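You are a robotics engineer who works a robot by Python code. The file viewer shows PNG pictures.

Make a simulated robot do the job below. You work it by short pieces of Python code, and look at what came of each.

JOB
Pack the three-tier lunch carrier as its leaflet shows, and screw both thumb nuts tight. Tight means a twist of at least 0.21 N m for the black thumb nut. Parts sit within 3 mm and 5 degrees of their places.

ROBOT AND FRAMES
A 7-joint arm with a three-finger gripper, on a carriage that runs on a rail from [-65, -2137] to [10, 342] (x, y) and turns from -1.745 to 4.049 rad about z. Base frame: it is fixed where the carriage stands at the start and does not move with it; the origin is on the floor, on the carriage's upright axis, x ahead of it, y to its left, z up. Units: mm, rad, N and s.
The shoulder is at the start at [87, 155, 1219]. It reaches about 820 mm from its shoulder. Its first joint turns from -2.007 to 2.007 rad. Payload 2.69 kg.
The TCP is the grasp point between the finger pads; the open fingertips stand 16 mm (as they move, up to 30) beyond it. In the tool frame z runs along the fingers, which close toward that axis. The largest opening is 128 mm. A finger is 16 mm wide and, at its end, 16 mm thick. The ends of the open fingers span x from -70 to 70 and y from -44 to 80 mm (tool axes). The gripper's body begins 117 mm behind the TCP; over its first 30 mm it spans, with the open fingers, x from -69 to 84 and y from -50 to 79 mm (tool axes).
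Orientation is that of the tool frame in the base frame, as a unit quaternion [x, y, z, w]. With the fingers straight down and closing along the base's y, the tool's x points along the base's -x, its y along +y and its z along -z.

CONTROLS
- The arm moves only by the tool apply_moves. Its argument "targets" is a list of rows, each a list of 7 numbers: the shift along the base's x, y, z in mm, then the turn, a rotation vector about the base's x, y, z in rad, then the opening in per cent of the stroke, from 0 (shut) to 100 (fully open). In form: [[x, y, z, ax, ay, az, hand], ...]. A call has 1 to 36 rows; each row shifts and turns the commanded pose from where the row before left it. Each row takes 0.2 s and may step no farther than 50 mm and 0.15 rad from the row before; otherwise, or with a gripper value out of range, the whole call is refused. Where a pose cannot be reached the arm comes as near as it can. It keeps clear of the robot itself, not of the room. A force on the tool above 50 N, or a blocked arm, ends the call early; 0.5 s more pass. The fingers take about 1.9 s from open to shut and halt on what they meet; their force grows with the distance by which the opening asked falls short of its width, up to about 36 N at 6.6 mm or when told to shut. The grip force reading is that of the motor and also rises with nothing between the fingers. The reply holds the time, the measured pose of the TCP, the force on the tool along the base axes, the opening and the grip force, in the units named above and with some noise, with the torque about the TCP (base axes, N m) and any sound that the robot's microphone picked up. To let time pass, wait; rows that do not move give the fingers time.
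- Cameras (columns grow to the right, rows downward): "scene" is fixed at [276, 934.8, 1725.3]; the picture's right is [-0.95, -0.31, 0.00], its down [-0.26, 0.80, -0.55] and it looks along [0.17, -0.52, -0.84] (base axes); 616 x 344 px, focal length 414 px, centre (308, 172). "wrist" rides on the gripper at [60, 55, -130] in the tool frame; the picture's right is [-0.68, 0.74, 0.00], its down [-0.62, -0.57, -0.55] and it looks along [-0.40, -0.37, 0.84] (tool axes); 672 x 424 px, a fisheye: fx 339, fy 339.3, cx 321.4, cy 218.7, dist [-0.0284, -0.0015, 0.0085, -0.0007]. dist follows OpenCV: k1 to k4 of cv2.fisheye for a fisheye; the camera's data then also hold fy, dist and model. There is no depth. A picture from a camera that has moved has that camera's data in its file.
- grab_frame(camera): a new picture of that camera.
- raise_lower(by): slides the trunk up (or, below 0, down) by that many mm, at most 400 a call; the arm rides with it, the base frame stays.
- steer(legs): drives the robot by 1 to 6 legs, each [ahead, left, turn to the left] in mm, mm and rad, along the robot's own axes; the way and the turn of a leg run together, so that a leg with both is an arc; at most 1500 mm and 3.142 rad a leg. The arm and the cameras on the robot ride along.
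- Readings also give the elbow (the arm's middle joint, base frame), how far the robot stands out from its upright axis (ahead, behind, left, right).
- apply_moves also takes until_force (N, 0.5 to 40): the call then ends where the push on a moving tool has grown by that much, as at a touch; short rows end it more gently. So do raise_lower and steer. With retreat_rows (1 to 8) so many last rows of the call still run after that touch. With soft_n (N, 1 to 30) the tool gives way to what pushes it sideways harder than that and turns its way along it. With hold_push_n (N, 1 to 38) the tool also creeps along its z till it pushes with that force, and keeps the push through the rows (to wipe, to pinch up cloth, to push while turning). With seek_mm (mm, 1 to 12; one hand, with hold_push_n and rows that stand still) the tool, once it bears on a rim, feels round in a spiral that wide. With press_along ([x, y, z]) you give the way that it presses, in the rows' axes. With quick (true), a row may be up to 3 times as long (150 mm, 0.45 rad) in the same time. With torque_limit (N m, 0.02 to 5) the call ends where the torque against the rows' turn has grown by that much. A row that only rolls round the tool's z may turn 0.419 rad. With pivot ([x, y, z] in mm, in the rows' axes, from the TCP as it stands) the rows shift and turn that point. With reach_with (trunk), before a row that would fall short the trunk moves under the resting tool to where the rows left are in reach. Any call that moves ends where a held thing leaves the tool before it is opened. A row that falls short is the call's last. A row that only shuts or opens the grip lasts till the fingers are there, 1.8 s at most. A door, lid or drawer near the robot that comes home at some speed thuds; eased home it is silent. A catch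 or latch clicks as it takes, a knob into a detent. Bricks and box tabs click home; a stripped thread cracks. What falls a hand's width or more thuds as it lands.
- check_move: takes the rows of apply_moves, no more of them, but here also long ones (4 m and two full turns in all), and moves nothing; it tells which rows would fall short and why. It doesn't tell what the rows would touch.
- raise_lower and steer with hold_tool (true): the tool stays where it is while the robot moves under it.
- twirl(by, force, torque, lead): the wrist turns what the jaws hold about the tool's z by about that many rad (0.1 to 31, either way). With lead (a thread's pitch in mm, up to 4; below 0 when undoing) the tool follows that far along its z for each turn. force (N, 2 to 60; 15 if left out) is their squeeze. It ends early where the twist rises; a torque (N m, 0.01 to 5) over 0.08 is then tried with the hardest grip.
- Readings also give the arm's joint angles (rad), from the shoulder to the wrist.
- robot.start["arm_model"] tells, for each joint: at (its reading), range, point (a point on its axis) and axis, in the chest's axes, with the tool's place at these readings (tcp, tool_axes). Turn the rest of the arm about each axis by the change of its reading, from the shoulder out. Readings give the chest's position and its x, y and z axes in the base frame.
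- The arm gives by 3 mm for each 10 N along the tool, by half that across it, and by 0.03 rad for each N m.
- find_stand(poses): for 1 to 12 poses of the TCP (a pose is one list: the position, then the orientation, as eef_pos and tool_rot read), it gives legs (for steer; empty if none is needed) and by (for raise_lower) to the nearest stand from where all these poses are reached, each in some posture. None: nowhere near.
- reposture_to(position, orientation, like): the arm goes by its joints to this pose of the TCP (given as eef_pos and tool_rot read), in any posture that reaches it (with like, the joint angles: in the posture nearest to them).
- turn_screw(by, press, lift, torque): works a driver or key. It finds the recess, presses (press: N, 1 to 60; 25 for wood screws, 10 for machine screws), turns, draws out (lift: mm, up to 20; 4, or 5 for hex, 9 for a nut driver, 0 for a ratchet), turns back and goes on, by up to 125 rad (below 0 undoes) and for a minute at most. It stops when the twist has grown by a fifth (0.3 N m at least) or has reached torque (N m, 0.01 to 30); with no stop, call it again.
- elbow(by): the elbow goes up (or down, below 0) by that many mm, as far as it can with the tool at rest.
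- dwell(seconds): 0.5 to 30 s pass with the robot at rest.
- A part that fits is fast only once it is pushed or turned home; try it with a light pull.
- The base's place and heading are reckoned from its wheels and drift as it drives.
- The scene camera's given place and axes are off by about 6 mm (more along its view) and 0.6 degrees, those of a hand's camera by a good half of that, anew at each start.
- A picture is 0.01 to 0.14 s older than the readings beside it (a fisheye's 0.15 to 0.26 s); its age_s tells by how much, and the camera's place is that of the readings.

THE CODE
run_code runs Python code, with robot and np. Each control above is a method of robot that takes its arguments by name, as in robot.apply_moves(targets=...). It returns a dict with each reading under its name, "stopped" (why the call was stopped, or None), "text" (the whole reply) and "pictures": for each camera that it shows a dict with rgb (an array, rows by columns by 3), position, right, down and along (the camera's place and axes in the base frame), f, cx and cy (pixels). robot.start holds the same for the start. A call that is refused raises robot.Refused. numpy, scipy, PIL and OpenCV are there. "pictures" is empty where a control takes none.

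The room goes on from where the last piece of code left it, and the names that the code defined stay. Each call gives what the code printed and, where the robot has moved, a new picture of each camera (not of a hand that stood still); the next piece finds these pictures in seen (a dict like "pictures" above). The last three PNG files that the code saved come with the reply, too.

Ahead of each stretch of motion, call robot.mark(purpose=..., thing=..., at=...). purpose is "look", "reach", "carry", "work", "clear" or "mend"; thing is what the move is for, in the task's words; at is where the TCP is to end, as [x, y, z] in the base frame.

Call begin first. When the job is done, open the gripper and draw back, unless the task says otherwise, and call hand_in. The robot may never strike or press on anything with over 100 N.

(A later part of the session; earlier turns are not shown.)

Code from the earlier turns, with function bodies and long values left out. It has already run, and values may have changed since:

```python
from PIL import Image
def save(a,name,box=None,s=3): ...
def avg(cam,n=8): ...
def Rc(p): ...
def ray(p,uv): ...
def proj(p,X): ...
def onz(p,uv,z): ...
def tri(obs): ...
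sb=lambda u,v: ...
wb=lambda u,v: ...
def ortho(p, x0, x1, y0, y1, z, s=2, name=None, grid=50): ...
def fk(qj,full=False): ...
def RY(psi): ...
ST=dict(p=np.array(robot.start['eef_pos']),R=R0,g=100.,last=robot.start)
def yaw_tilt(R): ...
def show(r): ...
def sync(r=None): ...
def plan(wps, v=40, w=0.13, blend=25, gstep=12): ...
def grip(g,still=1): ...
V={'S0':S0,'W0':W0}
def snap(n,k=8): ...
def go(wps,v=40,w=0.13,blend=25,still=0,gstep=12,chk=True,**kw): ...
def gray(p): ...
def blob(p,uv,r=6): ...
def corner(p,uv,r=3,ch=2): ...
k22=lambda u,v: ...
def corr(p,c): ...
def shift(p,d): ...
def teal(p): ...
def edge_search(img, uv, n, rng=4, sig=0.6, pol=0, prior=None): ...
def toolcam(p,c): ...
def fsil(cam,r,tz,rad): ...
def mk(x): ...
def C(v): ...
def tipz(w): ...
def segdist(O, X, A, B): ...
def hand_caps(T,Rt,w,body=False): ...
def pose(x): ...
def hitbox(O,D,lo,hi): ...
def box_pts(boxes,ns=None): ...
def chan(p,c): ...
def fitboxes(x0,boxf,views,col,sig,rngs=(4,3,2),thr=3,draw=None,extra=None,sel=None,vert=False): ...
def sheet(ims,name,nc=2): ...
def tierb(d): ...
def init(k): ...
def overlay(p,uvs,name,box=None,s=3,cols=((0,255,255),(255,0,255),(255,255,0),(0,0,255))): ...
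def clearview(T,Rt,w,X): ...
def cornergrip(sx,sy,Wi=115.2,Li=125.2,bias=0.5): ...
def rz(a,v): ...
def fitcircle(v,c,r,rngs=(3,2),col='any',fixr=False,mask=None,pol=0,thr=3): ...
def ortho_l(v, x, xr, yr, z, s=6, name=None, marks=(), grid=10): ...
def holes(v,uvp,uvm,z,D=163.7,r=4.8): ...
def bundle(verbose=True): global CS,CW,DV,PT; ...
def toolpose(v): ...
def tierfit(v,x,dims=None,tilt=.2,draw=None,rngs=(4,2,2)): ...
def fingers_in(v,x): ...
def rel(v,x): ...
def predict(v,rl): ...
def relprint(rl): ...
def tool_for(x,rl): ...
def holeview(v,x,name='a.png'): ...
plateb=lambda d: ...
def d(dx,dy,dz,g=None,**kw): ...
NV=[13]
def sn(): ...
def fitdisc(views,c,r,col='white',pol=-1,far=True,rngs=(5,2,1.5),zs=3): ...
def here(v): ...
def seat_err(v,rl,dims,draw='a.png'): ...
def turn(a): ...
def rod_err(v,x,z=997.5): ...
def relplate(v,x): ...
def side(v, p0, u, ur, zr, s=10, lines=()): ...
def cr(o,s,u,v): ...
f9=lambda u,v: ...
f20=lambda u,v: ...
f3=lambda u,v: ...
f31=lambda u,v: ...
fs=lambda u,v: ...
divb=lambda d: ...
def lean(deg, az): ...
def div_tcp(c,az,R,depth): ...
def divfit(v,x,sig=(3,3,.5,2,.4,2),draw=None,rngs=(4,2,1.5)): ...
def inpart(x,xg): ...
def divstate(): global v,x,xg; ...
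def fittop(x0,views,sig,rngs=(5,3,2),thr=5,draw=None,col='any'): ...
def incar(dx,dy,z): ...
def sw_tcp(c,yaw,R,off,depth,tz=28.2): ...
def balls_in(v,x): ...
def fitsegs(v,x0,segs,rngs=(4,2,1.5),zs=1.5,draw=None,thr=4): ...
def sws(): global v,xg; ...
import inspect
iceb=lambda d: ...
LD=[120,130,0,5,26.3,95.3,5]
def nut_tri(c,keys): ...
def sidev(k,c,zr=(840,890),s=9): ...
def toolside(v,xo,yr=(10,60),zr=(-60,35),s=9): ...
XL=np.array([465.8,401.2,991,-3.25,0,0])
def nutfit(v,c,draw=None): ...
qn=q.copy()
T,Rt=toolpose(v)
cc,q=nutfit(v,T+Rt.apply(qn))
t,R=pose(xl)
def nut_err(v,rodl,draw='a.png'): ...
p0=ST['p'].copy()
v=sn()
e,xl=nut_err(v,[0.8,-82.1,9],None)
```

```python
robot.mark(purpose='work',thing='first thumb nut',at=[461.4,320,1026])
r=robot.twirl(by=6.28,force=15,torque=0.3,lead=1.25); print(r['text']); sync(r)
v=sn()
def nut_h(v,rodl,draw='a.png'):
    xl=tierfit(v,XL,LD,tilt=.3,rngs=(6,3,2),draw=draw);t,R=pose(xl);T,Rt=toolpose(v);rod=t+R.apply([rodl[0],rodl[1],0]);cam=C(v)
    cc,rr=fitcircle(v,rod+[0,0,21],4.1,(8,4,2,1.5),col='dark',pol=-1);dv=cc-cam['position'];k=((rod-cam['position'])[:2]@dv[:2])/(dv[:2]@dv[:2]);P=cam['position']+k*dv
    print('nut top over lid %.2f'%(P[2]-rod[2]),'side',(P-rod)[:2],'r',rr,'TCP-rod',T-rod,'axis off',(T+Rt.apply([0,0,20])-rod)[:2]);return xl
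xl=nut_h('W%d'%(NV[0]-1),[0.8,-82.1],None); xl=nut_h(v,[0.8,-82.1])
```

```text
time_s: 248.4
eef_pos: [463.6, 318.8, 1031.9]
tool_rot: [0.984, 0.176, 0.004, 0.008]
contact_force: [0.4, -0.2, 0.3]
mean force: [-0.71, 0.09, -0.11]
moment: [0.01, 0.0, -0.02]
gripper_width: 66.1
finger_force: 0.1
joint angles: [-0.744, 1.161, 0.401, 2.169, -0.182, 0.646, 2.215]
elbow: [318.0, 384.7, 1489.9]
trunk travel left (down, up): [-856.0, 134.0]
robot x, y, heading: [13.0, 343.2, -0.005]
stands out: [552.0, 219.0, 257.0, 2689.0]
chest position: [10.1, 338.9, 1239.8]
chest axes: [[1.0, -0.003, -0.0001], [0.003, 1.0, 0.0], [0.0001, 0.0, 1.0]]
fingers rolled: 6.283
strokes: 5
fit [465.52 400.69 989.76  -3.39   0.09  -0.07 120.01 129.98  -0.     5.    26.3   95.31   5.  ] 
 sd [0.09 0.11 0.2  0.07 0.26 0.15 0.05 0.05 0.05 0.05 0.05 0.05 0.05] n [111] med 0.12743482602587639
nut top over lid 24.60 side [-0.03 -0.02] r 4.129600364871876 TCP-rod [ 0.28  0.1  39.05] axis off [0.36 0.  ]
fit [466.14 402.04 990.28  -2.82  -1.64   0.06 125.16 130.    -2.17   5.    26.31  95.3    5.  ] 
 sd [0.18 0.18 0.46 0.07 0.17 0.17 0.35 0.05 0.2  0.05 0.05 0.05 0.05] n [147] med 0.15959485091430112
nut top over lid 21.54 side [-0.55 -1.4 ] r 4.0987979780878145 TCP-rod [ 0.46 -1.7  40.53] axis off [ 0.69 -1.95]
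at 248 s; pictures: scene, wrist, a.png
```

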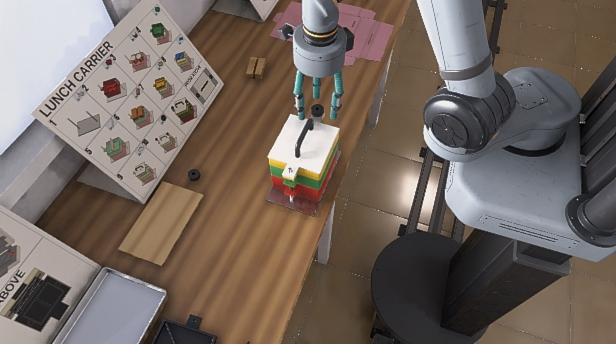

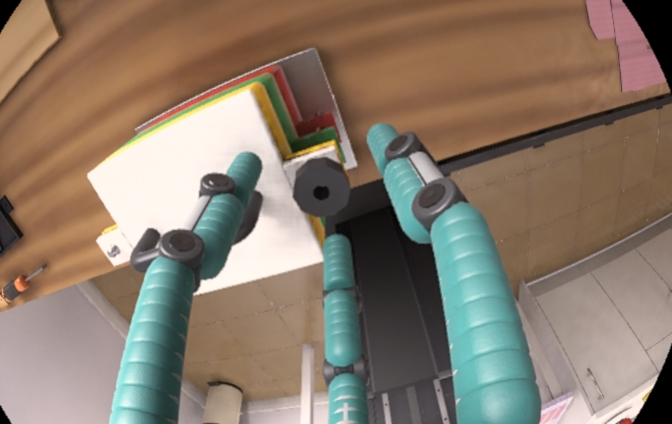

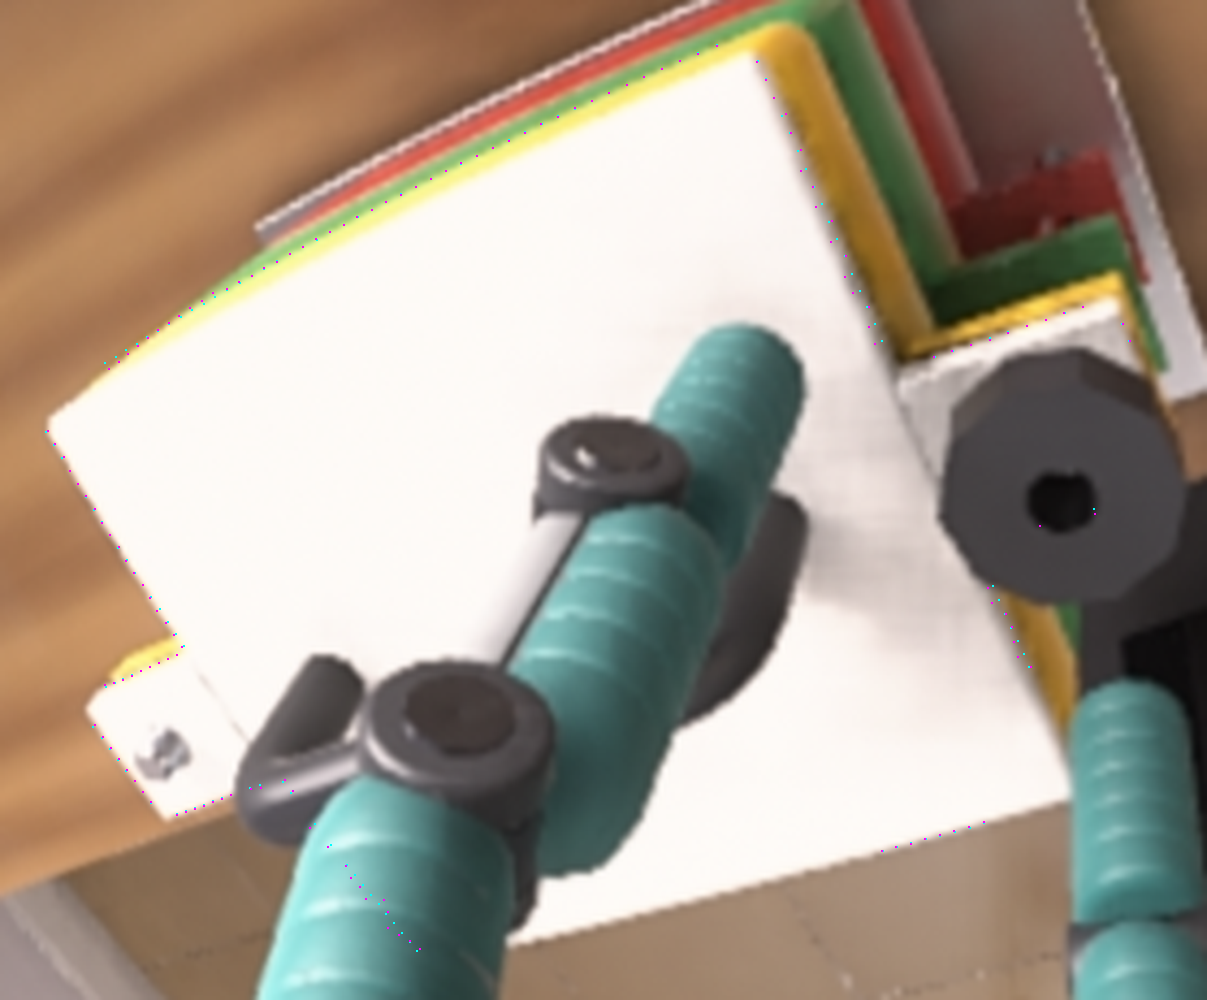

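```python
def lidfit(v,draw=None,tilt=.3): return fitboxes([*XL]+LD,tierb,[v],'white',[5,5,5,3,tilt,tilt]+[.01]*7,rngs=(6,3,2),thr=8,draw=draw,sel=lambda v,P,uv: np.linalg.norm(uv-[321,190],axis=1)>36)
def nut_h(v,rodl,draw='a.png'):
    xl=lidfit(v,draw);t,R=pose(xl);T,Rt=toolpose(v);rod=t+R.apply([rodl[0],rodl[1],0]);cam=C(v)
    cc,rr=fitcircle(v,rod+[0,0,21],4.1,(8,4,2,1.5),col='dark',pol=-1);dv=cc-cam['position'];k=((rod-cam['position'])[:2]@dv[:2])/(dv[:2]@dv[:2]);P=cam['position']+k*dv
    print('nut top over lid %.2f'%(P[2]-rod[2]),'side',(P-rod)[:2],'r',rr,'TCP-rod',T-rod,'axis off',(T+Rt.apply([0,0,20])-rod)[:2],'tool z',Rt.apply([0,0,1])*57.3);return xl
xl=nut_h('W%d'%(NV[0]-1),[0.8,-82.1],None); xl=nut_h(v,[0.8,-82.1])
ims=[Image.fromarray(np.asarray(V['S%d'%k]['rgb'],np.uint8)).crop((255,85,355,225)).resize((700,980),Image.BICUBIC) for k in (NV[0]-1,NV[0])]
sheet(ims,'b.png')
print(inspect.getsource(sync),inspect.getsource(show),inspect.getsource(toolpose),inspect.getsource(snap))
```

```text
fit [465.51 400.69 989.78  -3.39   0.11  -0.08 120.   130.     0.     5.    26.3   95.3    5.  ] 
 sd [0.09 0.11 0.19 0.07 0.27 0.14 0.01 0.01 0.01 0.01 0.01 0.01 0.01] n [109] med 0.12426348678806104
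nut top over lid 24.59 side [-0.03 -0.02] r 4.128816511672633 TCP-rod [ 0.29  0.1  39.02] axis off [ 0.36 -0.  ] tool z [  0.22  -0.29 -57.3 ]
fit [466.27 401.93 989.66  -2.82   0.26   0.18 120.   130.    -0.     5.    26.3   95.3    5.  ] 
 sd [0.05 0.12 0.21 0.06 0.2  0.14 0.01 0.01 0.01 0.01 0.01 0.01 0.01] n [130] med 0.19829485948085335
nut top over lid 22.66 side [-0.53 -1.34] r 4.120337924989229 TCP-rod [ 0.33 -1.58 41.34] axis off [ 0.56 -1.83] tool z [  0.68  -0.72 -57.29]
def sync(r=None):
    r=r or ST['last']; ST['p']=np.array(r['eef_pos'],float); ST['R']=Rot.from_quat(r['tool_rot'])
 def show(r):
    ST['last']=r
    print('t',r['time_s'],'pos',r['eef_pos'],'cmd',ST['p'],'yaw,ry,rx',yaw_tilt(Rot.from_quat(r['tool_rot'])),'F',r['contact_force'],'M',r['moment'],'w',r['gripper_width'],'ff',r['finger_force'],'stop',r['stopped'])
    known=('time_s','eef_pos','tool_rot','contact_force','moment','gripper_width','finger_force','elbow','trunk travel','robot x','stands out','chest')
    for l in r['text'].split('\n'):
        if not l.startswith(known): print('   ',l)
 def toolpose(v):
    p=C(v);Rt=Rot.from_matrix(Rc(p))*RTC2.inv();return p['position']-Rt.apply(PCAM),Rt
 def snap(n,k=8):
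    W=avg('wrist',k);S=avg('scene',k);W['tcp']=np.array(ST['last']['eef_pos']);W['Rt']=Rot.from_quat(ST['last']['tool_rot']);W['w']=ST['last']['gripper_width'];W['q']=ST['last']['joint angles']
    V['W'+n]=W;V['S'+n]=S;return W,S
at 248 s; pictures: a.png, b.png
```

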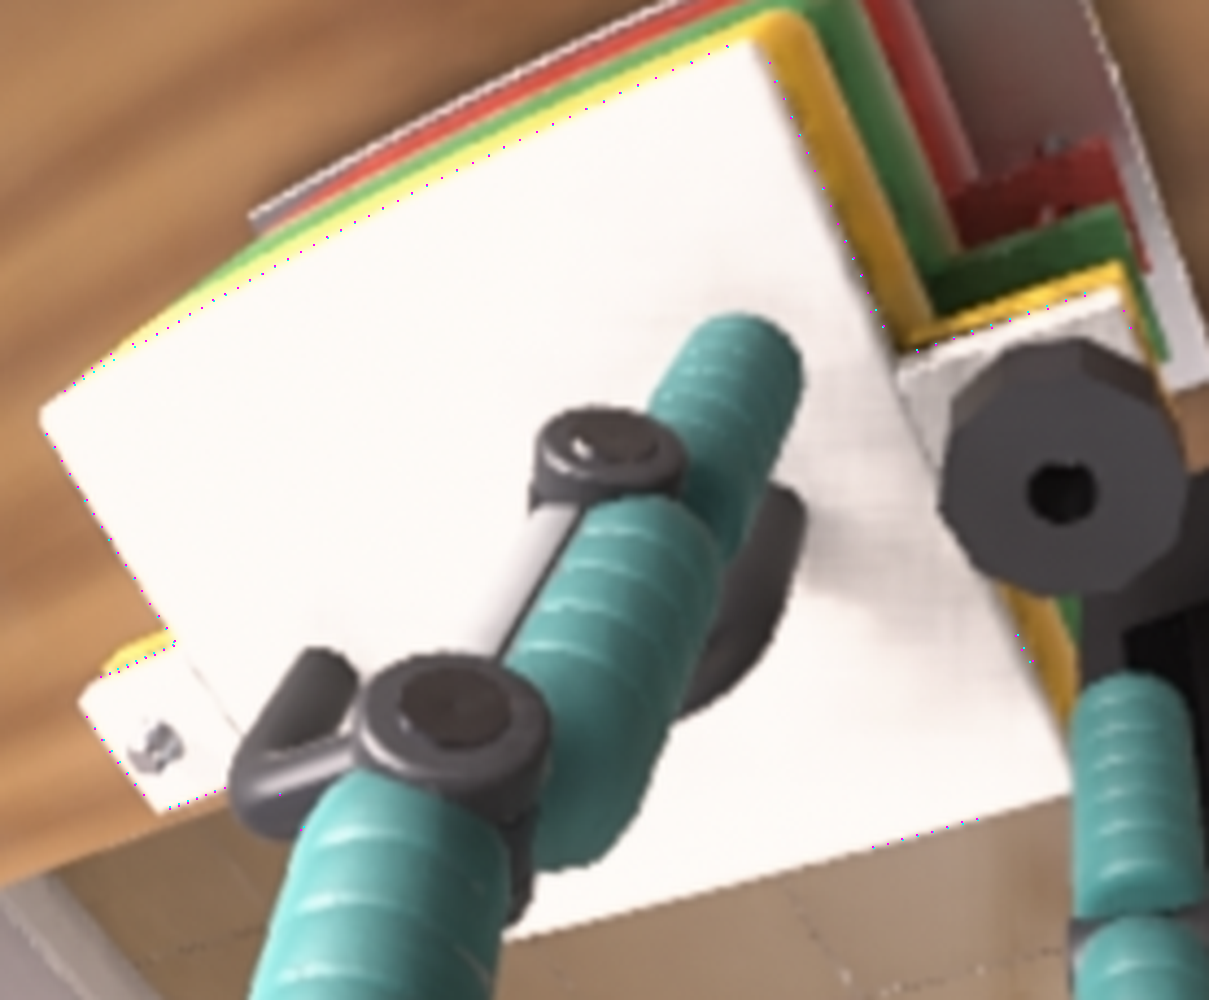

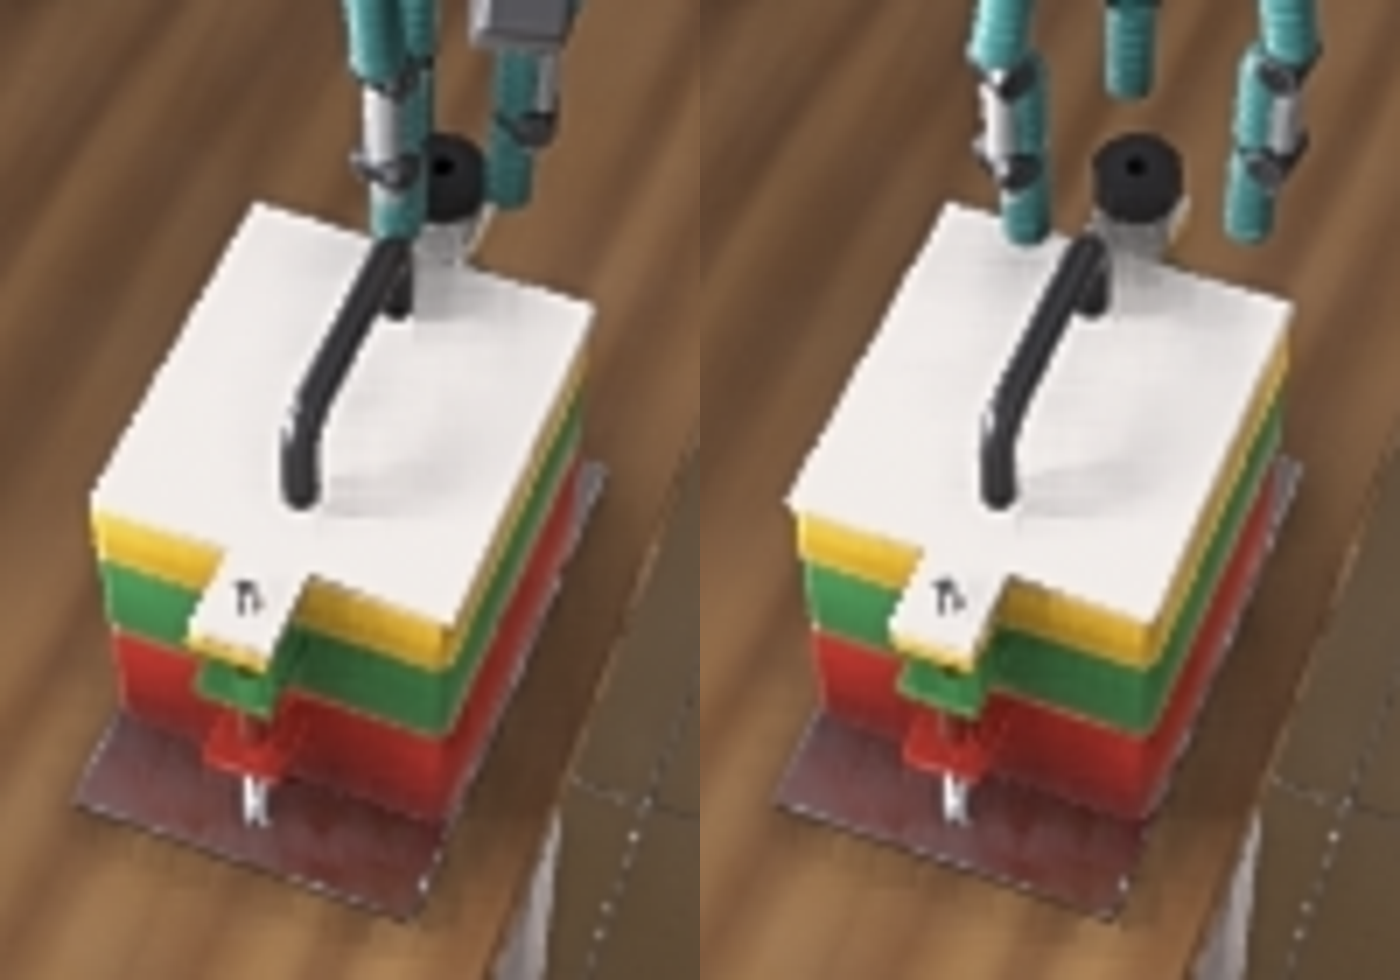

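```python
show(r); ST['g']=66.1/1.28
psi=yaw_tilt(ST['R'])[0]
go([(ST['p']+[-1.0,0.5,-2.5],RY(psi),27.5)],v=3,gstep=30,still=4)
v=sn(); xl=nut_h(v,[0.3,-83.3],None); T,Rt=toolpose(v); cc,q=nutfit(v,T+Rt.apply([0,0,15.2]),'a.png')
```

```text
t 248.4 pos [463.6, 318.8, 1031.9] cmd [ 463.6  318.8 1031.9] yaw,ry,rx [-159.72   -0.61   -0.82] F [0.4, -0.2, 0.3] M [0.01, 0.0, -0.02] w 66.1 ff 0.1 stop None
    mean force: [-0.71, 0.09, -0.11]
    joint angles: [-0.744, 1.161, 0.401, 2.169, -0.182, 0.646, 2.215]
    fingers rolled: 6.283
    strokes: 5
t 249.9 pos [462.7, 316.7, 1030.5] cmd [ 462.6  319.3 1029.4] yaw,ry,rx [-159.85   -0.43    0.19] F [-0.5, -0.2, -0.1] M [0.03, -0.01, 0.02] w 35.5 ff 0.0 stop None
    mean force: [0.24, 0.0, 0.02]
    joint angles: [-0.73, 1.159, 0.408, 2.168, -0.159, 0.651, 2.182]
    joints allow a turn about the tool's z of: [0.873, -5.585]
fit [465.74 401.33 990.51  -2.75  -0.06  -0.23 120.   130.    -0.     5.    26.3   95.3    5.  ] 
 sd [0.05 0.11 0.16 0.06 0.12 0.1  0.01 0.01 0.01 0.01 0.01 0.01 0.01] n [143] med 0.18083671913968083
nut top over lid 22.07 side [-0.08 -0.2 ] r 4.1718224847027425 TCP-rod [ 0.1  -0.91 38.78] axis off [ 0.24 -0.87] tool z [  0.4    0.11 -57.3 ]
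nut [ 462.71  317.6  1014.43] r 4.100616527273288 in tool [ 0.56 -0.18 15.2 ] base off [0.47 0.36 0.  ]
at 250 s; pictures: scene, wrist, a.png
```

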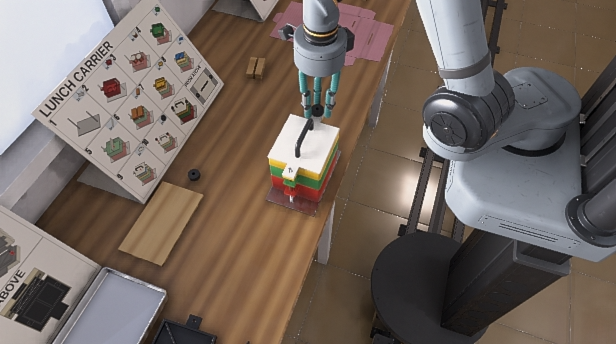

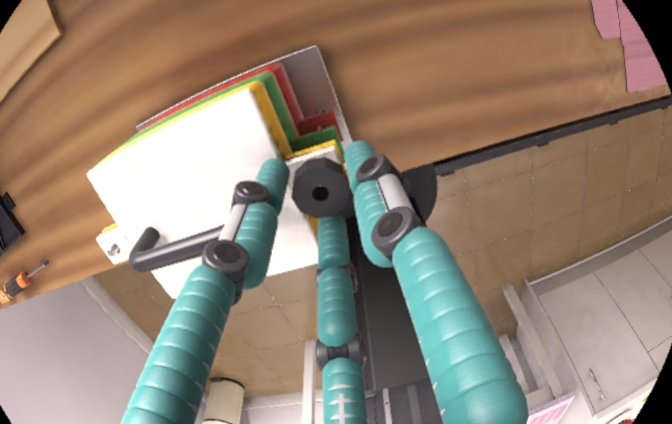

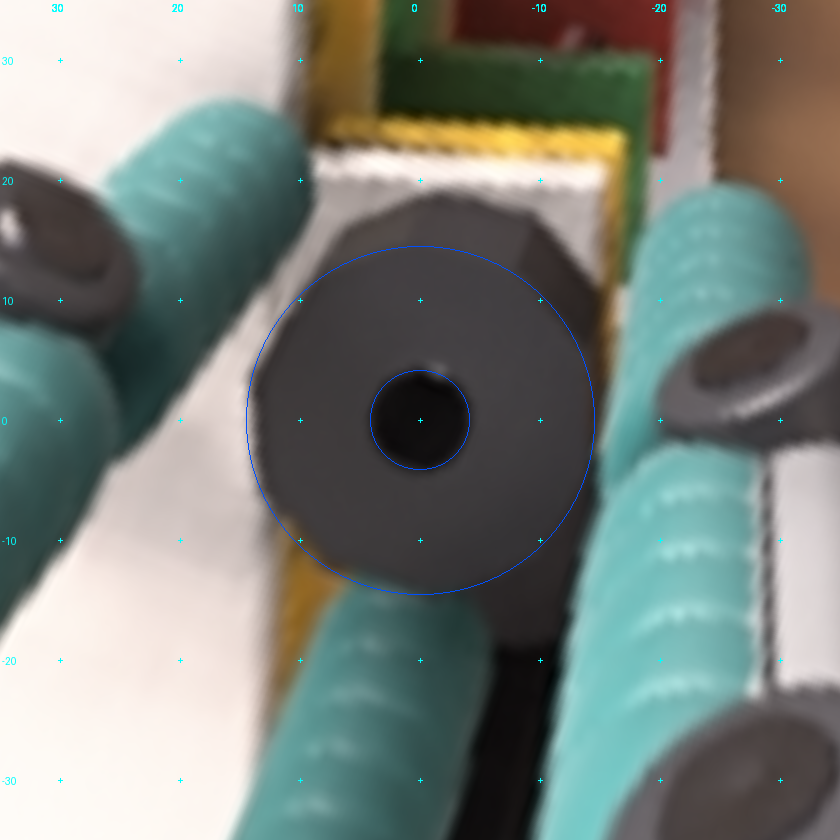

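```python
def roll(a,g,step=.35,lead=0,still=0,dxy=(0,0),**kw):
    # a>0: clockwise seen from above
    n=1
    while True:
        wt=np.array([min(1,(i+1)/2,(n-i)/2) for i in range(n)])
        if wt.sum()*step>=abs(a): break
        n+=1
    wt=wt/wt.sum();rows=[[float(dxy[0]*u),float(dxy[1]*u),float(-lead*a*u/(2*np.pi)),0,0,float(-a*u),float(g)] for u in wt]+[[0,0,0,0,0,0,float(g)]]*still
    c=robot.check_move(targets=rows)
    if c.get('would fall short'): print(c['text']);raise RuntimeError('reach')
    r=robot.apply_moves(targets=rows,**kw);ST['g']=g;sync(r);show(r);return r
r=roll(-4.5,27.5,still=2,torque_limit=0.12)
v=sn(); xl=nut_h(v,[0.3,-83.3],'b.png'); T,Rt=toolpose(v); cc,q=nutfit(v,T+Rt.apply([0,0,15.2]),'a.png')
```

```text
t 253.3 pos [462.7, 316.9, 1030.0] cmd [ 462.7  316.9 1030. ] yaw,ry,rx [97.87 -0.31  0.18] F [-0.4, -0.1, -0.1] M [0.04, 0.0, 0.01] w 35.5 ff 0.1 stop None
    mean force: [-0.28, -0.05, 0.06]
    joint angles: [-0.136, 0.311, 0.265, 2.443, -0.117, 0.496, -2.019]
    joints allow a turn about the tool's z of: [5.236, -1.222]
fit [466.95 401.78 989.82  -2.79  -0.09  -1.14 120.   130.    -0.     5.    26.3   95.3    5.  ] 
 sd [0.05 0.21 0.19 0.06 0.2  0.15 0.01 0.01 0.01 0.01 0.01 0.01 0.01] n [89] med 0.11679125954871324
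nut top over lid 18.63 side [ 1.11 -0.78] r 4.122363647200861 TCP-rod [ 0.02 -2.37 37.02] axis off [ 0.11 -2.34] tool z [  0.25   0.09 -57.3 ]
nut [ 463.29  316.34 1013.3 ] r 4.099603353870341 in tool [-0.11 -0.02 15.2 ] base off [0.01 0.11 0.  ]
at 253 s; pictures: scene, wrist, b.png, a.png
```

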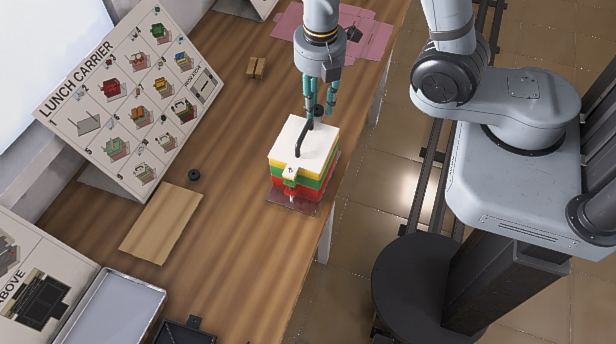

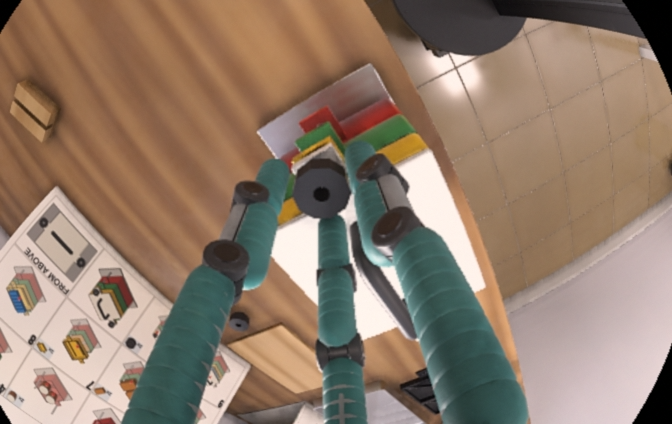

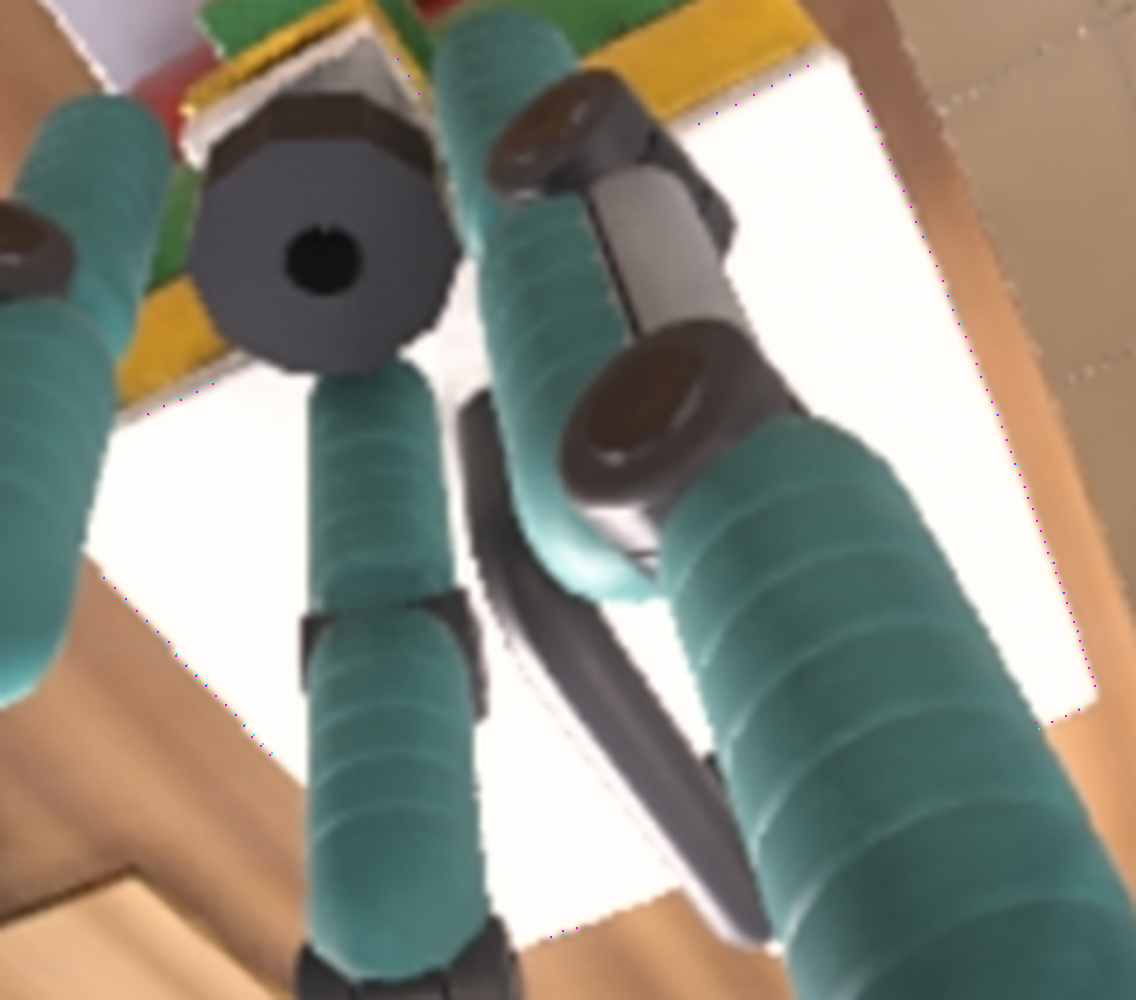

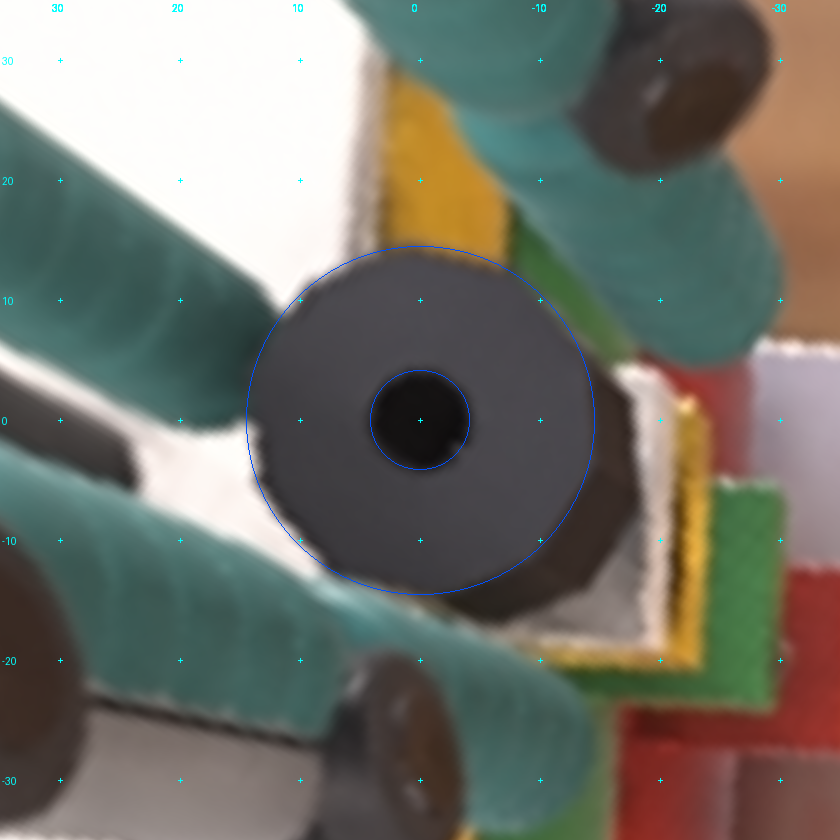

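```python
r=grip(19.8,1)
r=roll(4.7,19.8,step=.3,lead=1.25,still=3,torque_limit=0.12)
v=sn(); xl=nut_h(v,[0.3,-83.3],None); T,Rt=toolpose(v); cc,q=nutfit(v,T+Rt.apply([0,0,15.2]))
```

```text
t 254.5 pos [462.9, 317.2, 1030.0] cmd [ 462.7  316.9 1030. ] yaw,ry,rx [97.95 -0.5  -0.13] F [-0.6, 0.3, -0.2] M [-0.01, 0.02, 0.09] w 28.7 ff 10.5 stop None
    mean force: [0.15, 0.1, 0.01]
    joint angles: [-0.143, 0.314, 0.265, 2.445, -0.129, 0.49, -2.004]
    joints allow a turn about the tool's z of: [5.236, -1.222]
t 258.6 pos [462.2, 319.2, 1028.6] cmd [ 462.2  319.2 1028.6] yaw,ry,rx [-171.85   -0.09    0.35] F [2.2, 1.0, 3.7] M [0.0, 0.05, 0.02] w 28.7 ff 16.9 stop None
    mean force: [2.55, 1.52, 2.63]
    joint angles: [-0.714, 1.138, 0.41, 2.175, -0.154, 0.646, 2.395]
    joints allow a turn about the tool's z of: [0.698, -5.934]
fit [466.36 402.05 989.96  -2.77   0.02  -0.14 120.   130.    -0.     5.    26.3   95.3    5.  ] 
 sd [0.06 0.2  0.2  0.08 0.18 0.13 0.01 0.01 0.01 0.01 0.01 0.01 0.01] n [122] med 0.23337946951698713
nut top over lid 20.69 side [-0.02 -0.03] r 4.164287108246375 TCP-rod [ 0.92 -0.34 37.19] axis off [ 0.98 -0.22] tool z [  0.18   0.33 -57.3 ]
nut [ 463.2   318.39 1012.16] r 4.136576230539853 in tool [-0.42  0.13 15.2 ] base off [-0.4  -0.19 -0.  ]
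at 259 s; pictures: scene, wrist
```

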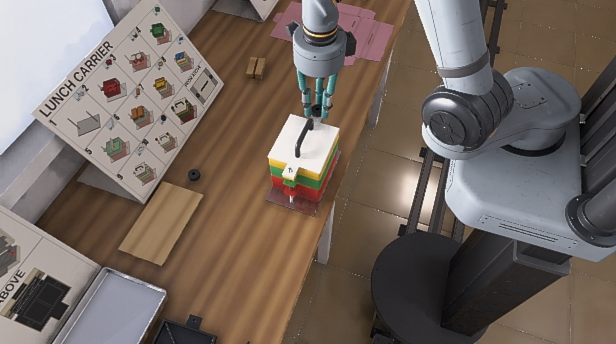

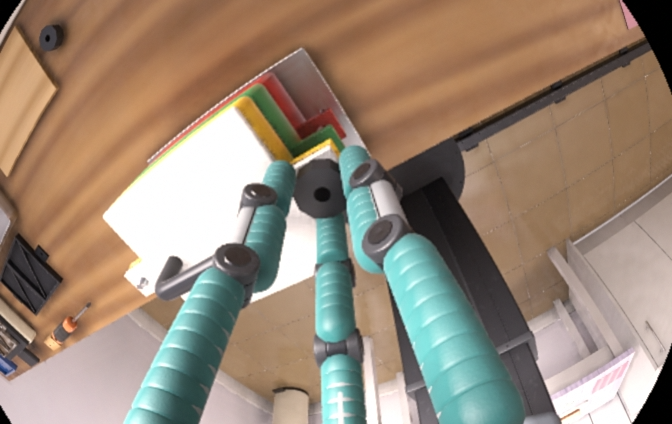

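```python
r=grip(27.5,1)
r=roll(-4.7,27.5,still=2,dxy=(0.2,0.1),torque_limit=0.12); assert not r['stopped']
v=sn(); xl=nut_h(v,[0.3,-83.3],None); T,Rt=toolpose(v); cc,q=nutfit(v,T+Rt.apply([0,0,15.2]))
r=grip(19.8,1)
r=roll(4.7,19.8,step=.3,lead=1.25,still=3,torque_limit=0.12)
v=sn(); xl=nut_h(v,[0.3,-83.3],None); T,Rt=toolpose(v); cc,q=nutfit(v,T+Rt.apply([0,0,15.2]))
```

```text
t 259.8 pos [462.2, 319.3, 1028.6] cmd [ 462.2  319.2 1028.6] yaw,ry,rx [-171.98   -0.2     0.36] F [0.5, -0.4, 0.2] M [-0.01, -0.02, 0.0] w 35.4 ff 0.0 stop None
    mean force: [0.47, 0.03, 0.13]
    joint angles: [-0.714, 1.136, 0.41, 2.173, -0.155, 0.648, 2.4]
    joints allow a turn about the tool's z of: [0.698, -5.934]
t 263.4 pos [462.3, 319.3, 1029.4] cmd [ 462.3  319.3 1029.4] yaw,ry,rx [97.95 -0.09 -0.08] F [0.1, 1.2, -0.3] M [-0.03, 0.02, 0.02] w 35.4 ff 0.1 stop None
    mean force: [0.01, -0.15, -0.11]
    joint angles: [-0.049, 0.157, 0.265, 2.452, -0.127, 0.49, -1.943]
    joints allow a turn about the tool's z of: [5.236, -1.222]
fit [467.   403.06 991.05  -2.8    0.1   -0.23 120.   130.    -0.     5.    26.3   95.3    5.  ] 
 sd [0.05 0.15 0.19 0.07 0.19 0.15 0.01 0.01 0.01 0.01 0.01 0.01 0.01] n [94] med 0.18400080447583725
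nut top over lid 21.89 side [ 0.24 -0.16] r 4.147602266081719 TCP-rod [ 0.72 -0.05 36.53] axis off [ 0.75 -0.1 ] tool z [  0.08  -0.14 -57.3 ]
nut [ 463.65  319.93 1012.7 ] r 4.13844639746283 in tool [-0.22  0.3  15.2 ] base off [-0.33  0.17 -0.  ]
t 264.4 pos [461.8, 318.9, 1029.3] cmd [ 462.3  319.3 1029.4] yaw,ry,rx [98.03 -0.09 -0.08] F [0.2, 0.1, 0.3] M [0.0, 0.01, 0.03] w 29.0 ff 16.8 stop None
    mean force: [-0.18, -0.44, 0.04]
    joint angles: [-0.049, 0.157, 0.265, 2.452, -0.129, 0.49, -1.944]
    joints allow a turn about the tool's z of: [5.236, -1.222]
t 268.5 pos [462.1, 317.7, 1027.7] cmd [ 462.1  317.7 1027.7] yaw,ry,rx [-171.4    -0.22    0.13] F [2.6, 1.7, 3.4] M [0.0, 0.02, -0.01] w 29.0 ff 16.7 stop None
    mean force: [2.75, 1.46, 3.73]
    joint angles: [-0.691, 1.11, 0.403, 2.196, -0.152, 0.627, 2.402]
    joints allow a turn about the tool's z of: [0.698, -5.934]
fit [466.87 402.05 989.45  -3.01   0.5   -0.47 120.   130.    -0.     5.    26.3   95.3    5.  ] 
 sd [0.06 0.24 0.22 0.08 0.23 0.16 0.01 0.01 0.01 0.01 0.01 0.01 0.01] n [120] med 0.1782977566095164
nut top over lid 18.19 side [-0.83 -1.21] r 4.154930497826762 TCP-rod [ 0.36 -2.16 36.3 ] axis off [ 0.46 -2.1 ] tool z [  0.27   0.19 -57.3 ]
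nut [ 463.28  316.74 1011.24] r 4.152091477902469 in tool [ 0.05  0.01 15.2 ] base off [0.05 0.   0.  ]
at 269 s; pictures: scene, wrist
```

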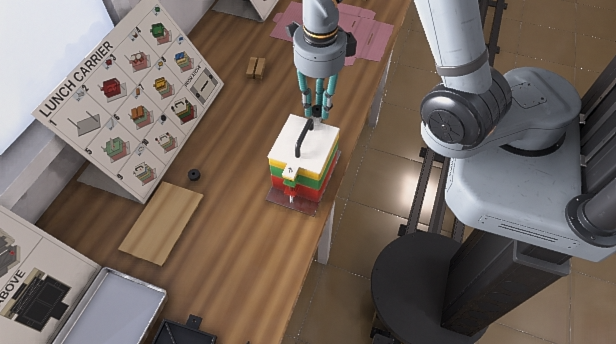

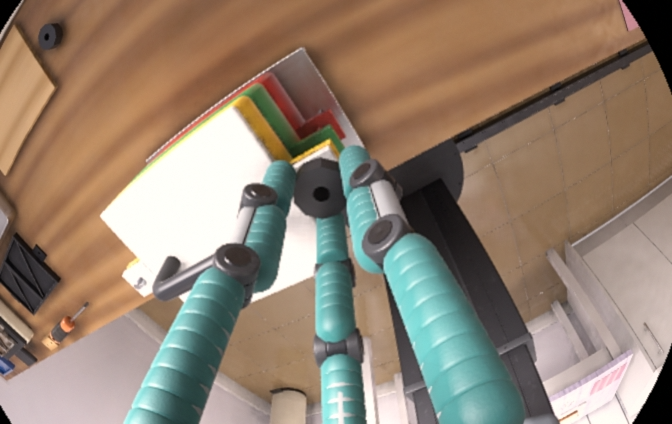

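```python
def stroke(back,a=4.7,dxy=(0,0),step=.3):
    r=grip(27.5,1)
    r=roll(-back,27.5,dxy=dxy,torque_limit=0.12); assert not r['stopped']
    r=grip(19.8,1)
    return roll(a,19.8,step=step,lead=1.25,still=2,torque_limit=0.12)
r=stroke(4.7,dxy=(0.2,0.1))
if not r['stopped']: r=stroke(4.7,step=.22)
v=sn(); xl=nut_h(v,[0.3,-83.3],None); T,Rt=toolpose(v); cc,q=nutfit(v,T+Rt.apply([0,0,15.2]))
```

```text
t 269.7 pos [462.0, 317.8, 1027.7] cmd [ 462.1  317.7 1027.7] yaw,ry,rx [-171.74   -0.22    0.13] F [0.5, -0.5, -0.4] M [0.0, 0.02, -0.01] w 35.3 ff 0.1 stop None
    mean force: [0.4, 0.35, 0.42]
    joint angles: [-0.691, 1.108, 0.403, 2.194, -0.154, 0.628, 2.407]
    joints allow a turn about the tool's z of: [0.698, -5.934]
t 273.2 pos [464.0, 318.1, 1027.1] cmd [ 464.   318.1 1027.1] yaw,ry,rx [98.03 -0.26 -0.23] F [1.1, 0.4, 0.4] M [-0.03, 0.01, 0.02] w 35.3 ff 0.1 stop None
    joint angles: [-0.019, 0.105, 0.271, 2.463, -0.131, 0.469, -1.908]
    joints allow a turn about the tool's z of: [5.236, -1.222]
t 274.3 pos [464.4, 317.6, 1027.0] cmd [ 464.   318.1 1027.1] yaw,ry,rx [98.03 -0.26 -0.23] F [2.7, 1.6, 0.1] M [0.04, 0.02, -0.04] w 29.3 ff 16.7 stop None
    mean force: [0.97, 0.08, 0.03]
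    joint angles: [-0.017, 0.105, 0.269, 2.463, -0.131, 0.468, -1.908]
    joints allow a turn about the tool's z of: [5.236, -1.222]
t 278.2 pos [462.0, 320.3, 1024.1] cmd [ 462.   320.3 1024.1] yaw,ry,rx [-171.4    -0.33    0.14] F [2.6, 1.3, 4.1] M [-0.01, 0.02, 0.02] w 29.3 ff 16.5 stop None
    mean force: [2.14, 0.95, 3.36]
    joint angles: [-0.668, 1.08, 0.4, 2.213, -0.143, 0.609, 2.41]
    joints allow a turn about the tool's z of: [0.698, -5.934]
t 279.4 pos [462.0, 320.4, 1024.1] cmd [ 462.   320.3 1024.1] yaw,ry,rx [-171.74   -0.33    0.25] F [1.1, -0.6, 0.0] M [0.0, 0.0, 0.01] w 35.3 ff 0.0 stop None
    mean force: [0.1, 0.34, -0.29]
    joint angles: [-0.668, 1.08, 0.401, 2.211, -0.145, 0.609, 2.417]
    joints allow a turn about the tool's z of: [0.698, -5.934]
t 282.9 pos [461.1, 319.3, 1027.0] cmd [ 461.1  319.3 1027. ] yaw,ry,rx [98.35 -0.26 -0.22] F [-0.1, 0.4, -0.1] M [-0.01, -0.04, 0.01] w 35.3 ff 0.0 stop None
    joint angles: [0.016, 0.051, 0.267, 2.47, -0.127, 0.464, -1.894]
    joints allow a turn about the tool's z of: [5.236, -1.222]
t 283.8 pos [462.9, 317.2, 1027.0] cmd [ 461.1  319.3 1027. ] yaw,ry,rx [97.86 -0.42 -0.21] F [2.2, -0.2, 0.4] M [-0.01, 0.02, -0.01] w 29.1 ff 15.8 stop None
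    mean force: [0.72, 0.46, -0.13]
    joint angles: [0.014, 0.052, 0.265, 2.471, -0.127, 0.461, -1.885]
    joints allow a turn about the tool's z of: [5.236, -1.222]
t 288.9 pos [461.8, 317.9, 1025.1] cmd [ 461.8  317.9 1025.1] yaw,ry,rx [-171.51   -0.1     0.24] F [1.4, -2.3, 0.0] M [0.01, -0.02, 0.01] w 29.1 ff 15.4 stop None
    mean force: [0.24, -1.88, -0.27]
    joint angles: [-0.654, 1.061, 0.398, 2.218, -0.148, 0.607, 2.419]
    joints allow a turn about the tool's z of: [0.698, -5.934]
fit [465.4  401.17 990.99  -2.94   0.12   0.36 120.   130.    -0.     5.    26.3   95.3    5.  ] 
 sd [0.05 0.2  0.22 0.07 0.2  0.14 0.01 0.01 0.01 0.01 0.01 0.01 0.01] n [118] med 0.16204095839958926
nut top over lid 18.62 side [-0.15 -0.22] r 4.0984384199199075 TCP-rod [ 0.46 -0.57 33.61] axis off [ 0.54 -0.51] tool z [  0.22   0.17 -57.3 ]
nut [ 461.17  317.81 1008.87] r 4.171260622924326 in tool [-0.7  -0.48 15.2 ] base off [-0.77  0.37 -0.  ]
at 289 s; pictures: scene, wrist
```

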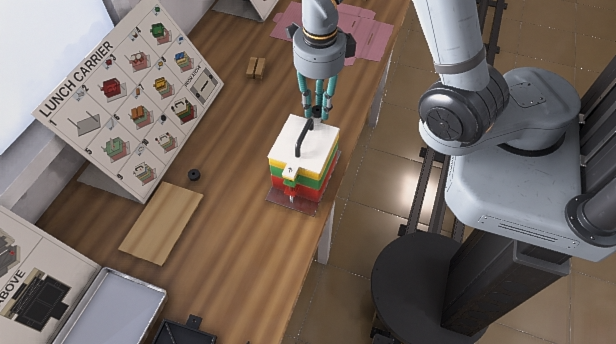

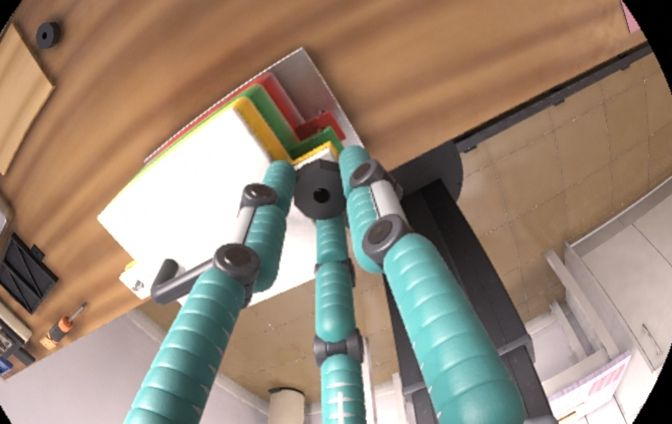

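```python
r=stroke(4.7,step=.16)
v=sn(); xl=nut_h(v,[0.3,-83.3],None); T,Rt=toolpose(v); cc,q=nutfit(v,T+Rt.apply([0,0,15.2]))
```

```text
t 289.7 pos [463.2, 319.7, 1025.2] cmd [ 461.8  317.9 1025.1] yaw,ry,rx [-171.51   -0.1     0.24] F [-0.9, 0.0, 0.4] M [0.04, -0.03, 0.0] w 35.2 ff 0.1 stop None
    mean force: [0.23, -0.62, -1.02]
    joint angles: [-0.654, 1.059, 0.396, 2.218, -0.15, 0.613, 2.419]
    joints allow a turn about the tool's z of: [0.698, -5.934]
t 293.1 pos [461.4, 318.6, 1024.5] cmd [ 461.4  318.6 1024.5] yaw,ry,rx [98.27 -0.5  -0.13] F [-0.2, -0.5, -0.5] M [-0.01, -0.04, -0.03] w 35.2 ff 0.2 stop None
    joint angles: [-0.023, 0.119, 0.267, 2.47, -0.122, 0.461, -1.925]
    joints allow a turn about the tool's z of: [5.236, -1.222]
t 294.3 pos [461.3, 318.7, 1024.4] cmd [ 461.4  318.6 1024.5] yaw,ry,rx [98.44 -0.42 -0.21] F [-0.2, -0.2, 0.4] M [-0.03, 0.01, 0.02] w 28.8 ff 14.1 stop None
    mean force: [0.12, 0.21, 0.02]
    joint angles: [-0.024, 0.119, 0.267, 2.47, -0.124, 0.461, -1.925]
    joints allow a turn about the tool's z of: [5.236, -1.222]
t 300.4 pos [462.3, 318.2, 1025.6] cmd [ 462.3  318.2 1025.6] yaw,ry,rx [-135.59   -0.13    0.3 ] F [0.2, 0.9, -0.1] M [-0.03, -0.04, -0.05] w 29.4 ff 12.9 stop stopped in row 28: the torque grew by the amount asked; the commanded pose is now the measured one
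    joint angles: [-0.579, 0.965, 0.377, 2.262, -0.14, 0.581, 1.82]
    joints allow a turn about the tool's z of: [1.222, -5.411]
    stopped in row 28: the torque grew by the amount asked; the commanded pose is now the measured one
fit [465.45 400.7  989.89  -0.97   7.17  -0.15 120.   130.    -0.     5.    26.3   95.3    5.  ] 
 sd [0.06 0.08 0.4  0.05 0.49 0.24 0.01 0.01 0.01 0.01 0.01 0.01 0.01] n [149] med 0.340294071173867
nut top over lid 21.09 side [-0.02  0.72] r 4.0605810928941874 TCP-rod [-0.91  1.23 34.44] axis off [-0.82  1.34] tool z [  0.27   0.3  -57.3 ]
nut [ 463.32  318.1  1009.31] r 4.109352094381146 in tool [-0.58  0.3  15.2 ] base off [-0.2  -0.62 -0.  ]
at 300 s; pictures: scene, wrist
```

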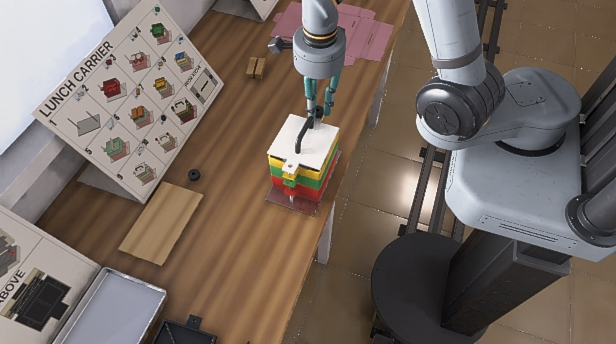

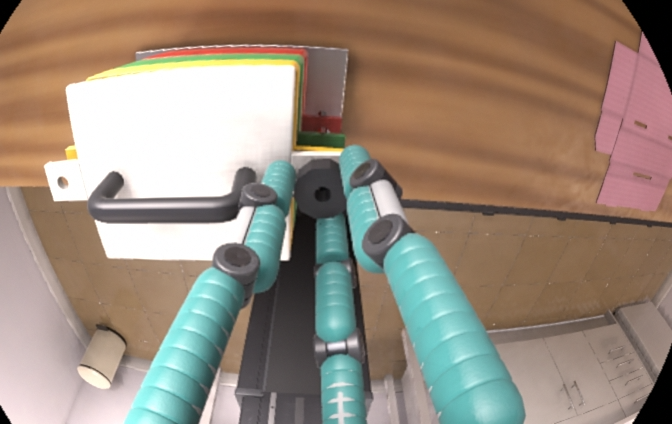

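```python
def lidfit(v,draw=None,tilt=.3,x0=None): return fitboxes([*(XL if x0 is None else x0[:6])]+LD,tierb,[v],'white',[5,5,5,3,tilt,tilt]+[.01]*7,rngs=(8,5,3,2),thr=8,draw=draw,sel=lambda v,P,uv: np.linalg.norm(uv-[321,190],axis=1)>36)
xl=lidfit(v,'a.png',4,XL+[0,0,4,0,0,3.5]);t,R=pose(xl);print(t+R.apply([0,82,0]),t+R.apply([0,-82,0]))
save(V[v]['rgb'],'b.png',(30,120,130,230),9)
ims=[Image.fromarray(np.asarray(V['S%d'%k]['rgb'],np.uint8)).crop((255,85,355,225)).resize((700,980),Image.BICUBIC) for k in (NV[0]-1,NV[0])]
sheet(ims,'c.png')
```

```text
fit [466.19 400.02 997.69  -1.93  -0.2    6.57 120.   130.    -0.     5.    26.3   95.3    5.  ] 
 sd [0.06 0.06 0.18 0.05 0.1  0.16 0.01 0.01 0.01 0.01 0.01 0.01 0.01] n [166] med 0.21509029463081789
[ 468.9   481.44 1007.08] [463.49 318.61 988.3 ]
at 300 s; pictures: a.png, b.png, c.png
```

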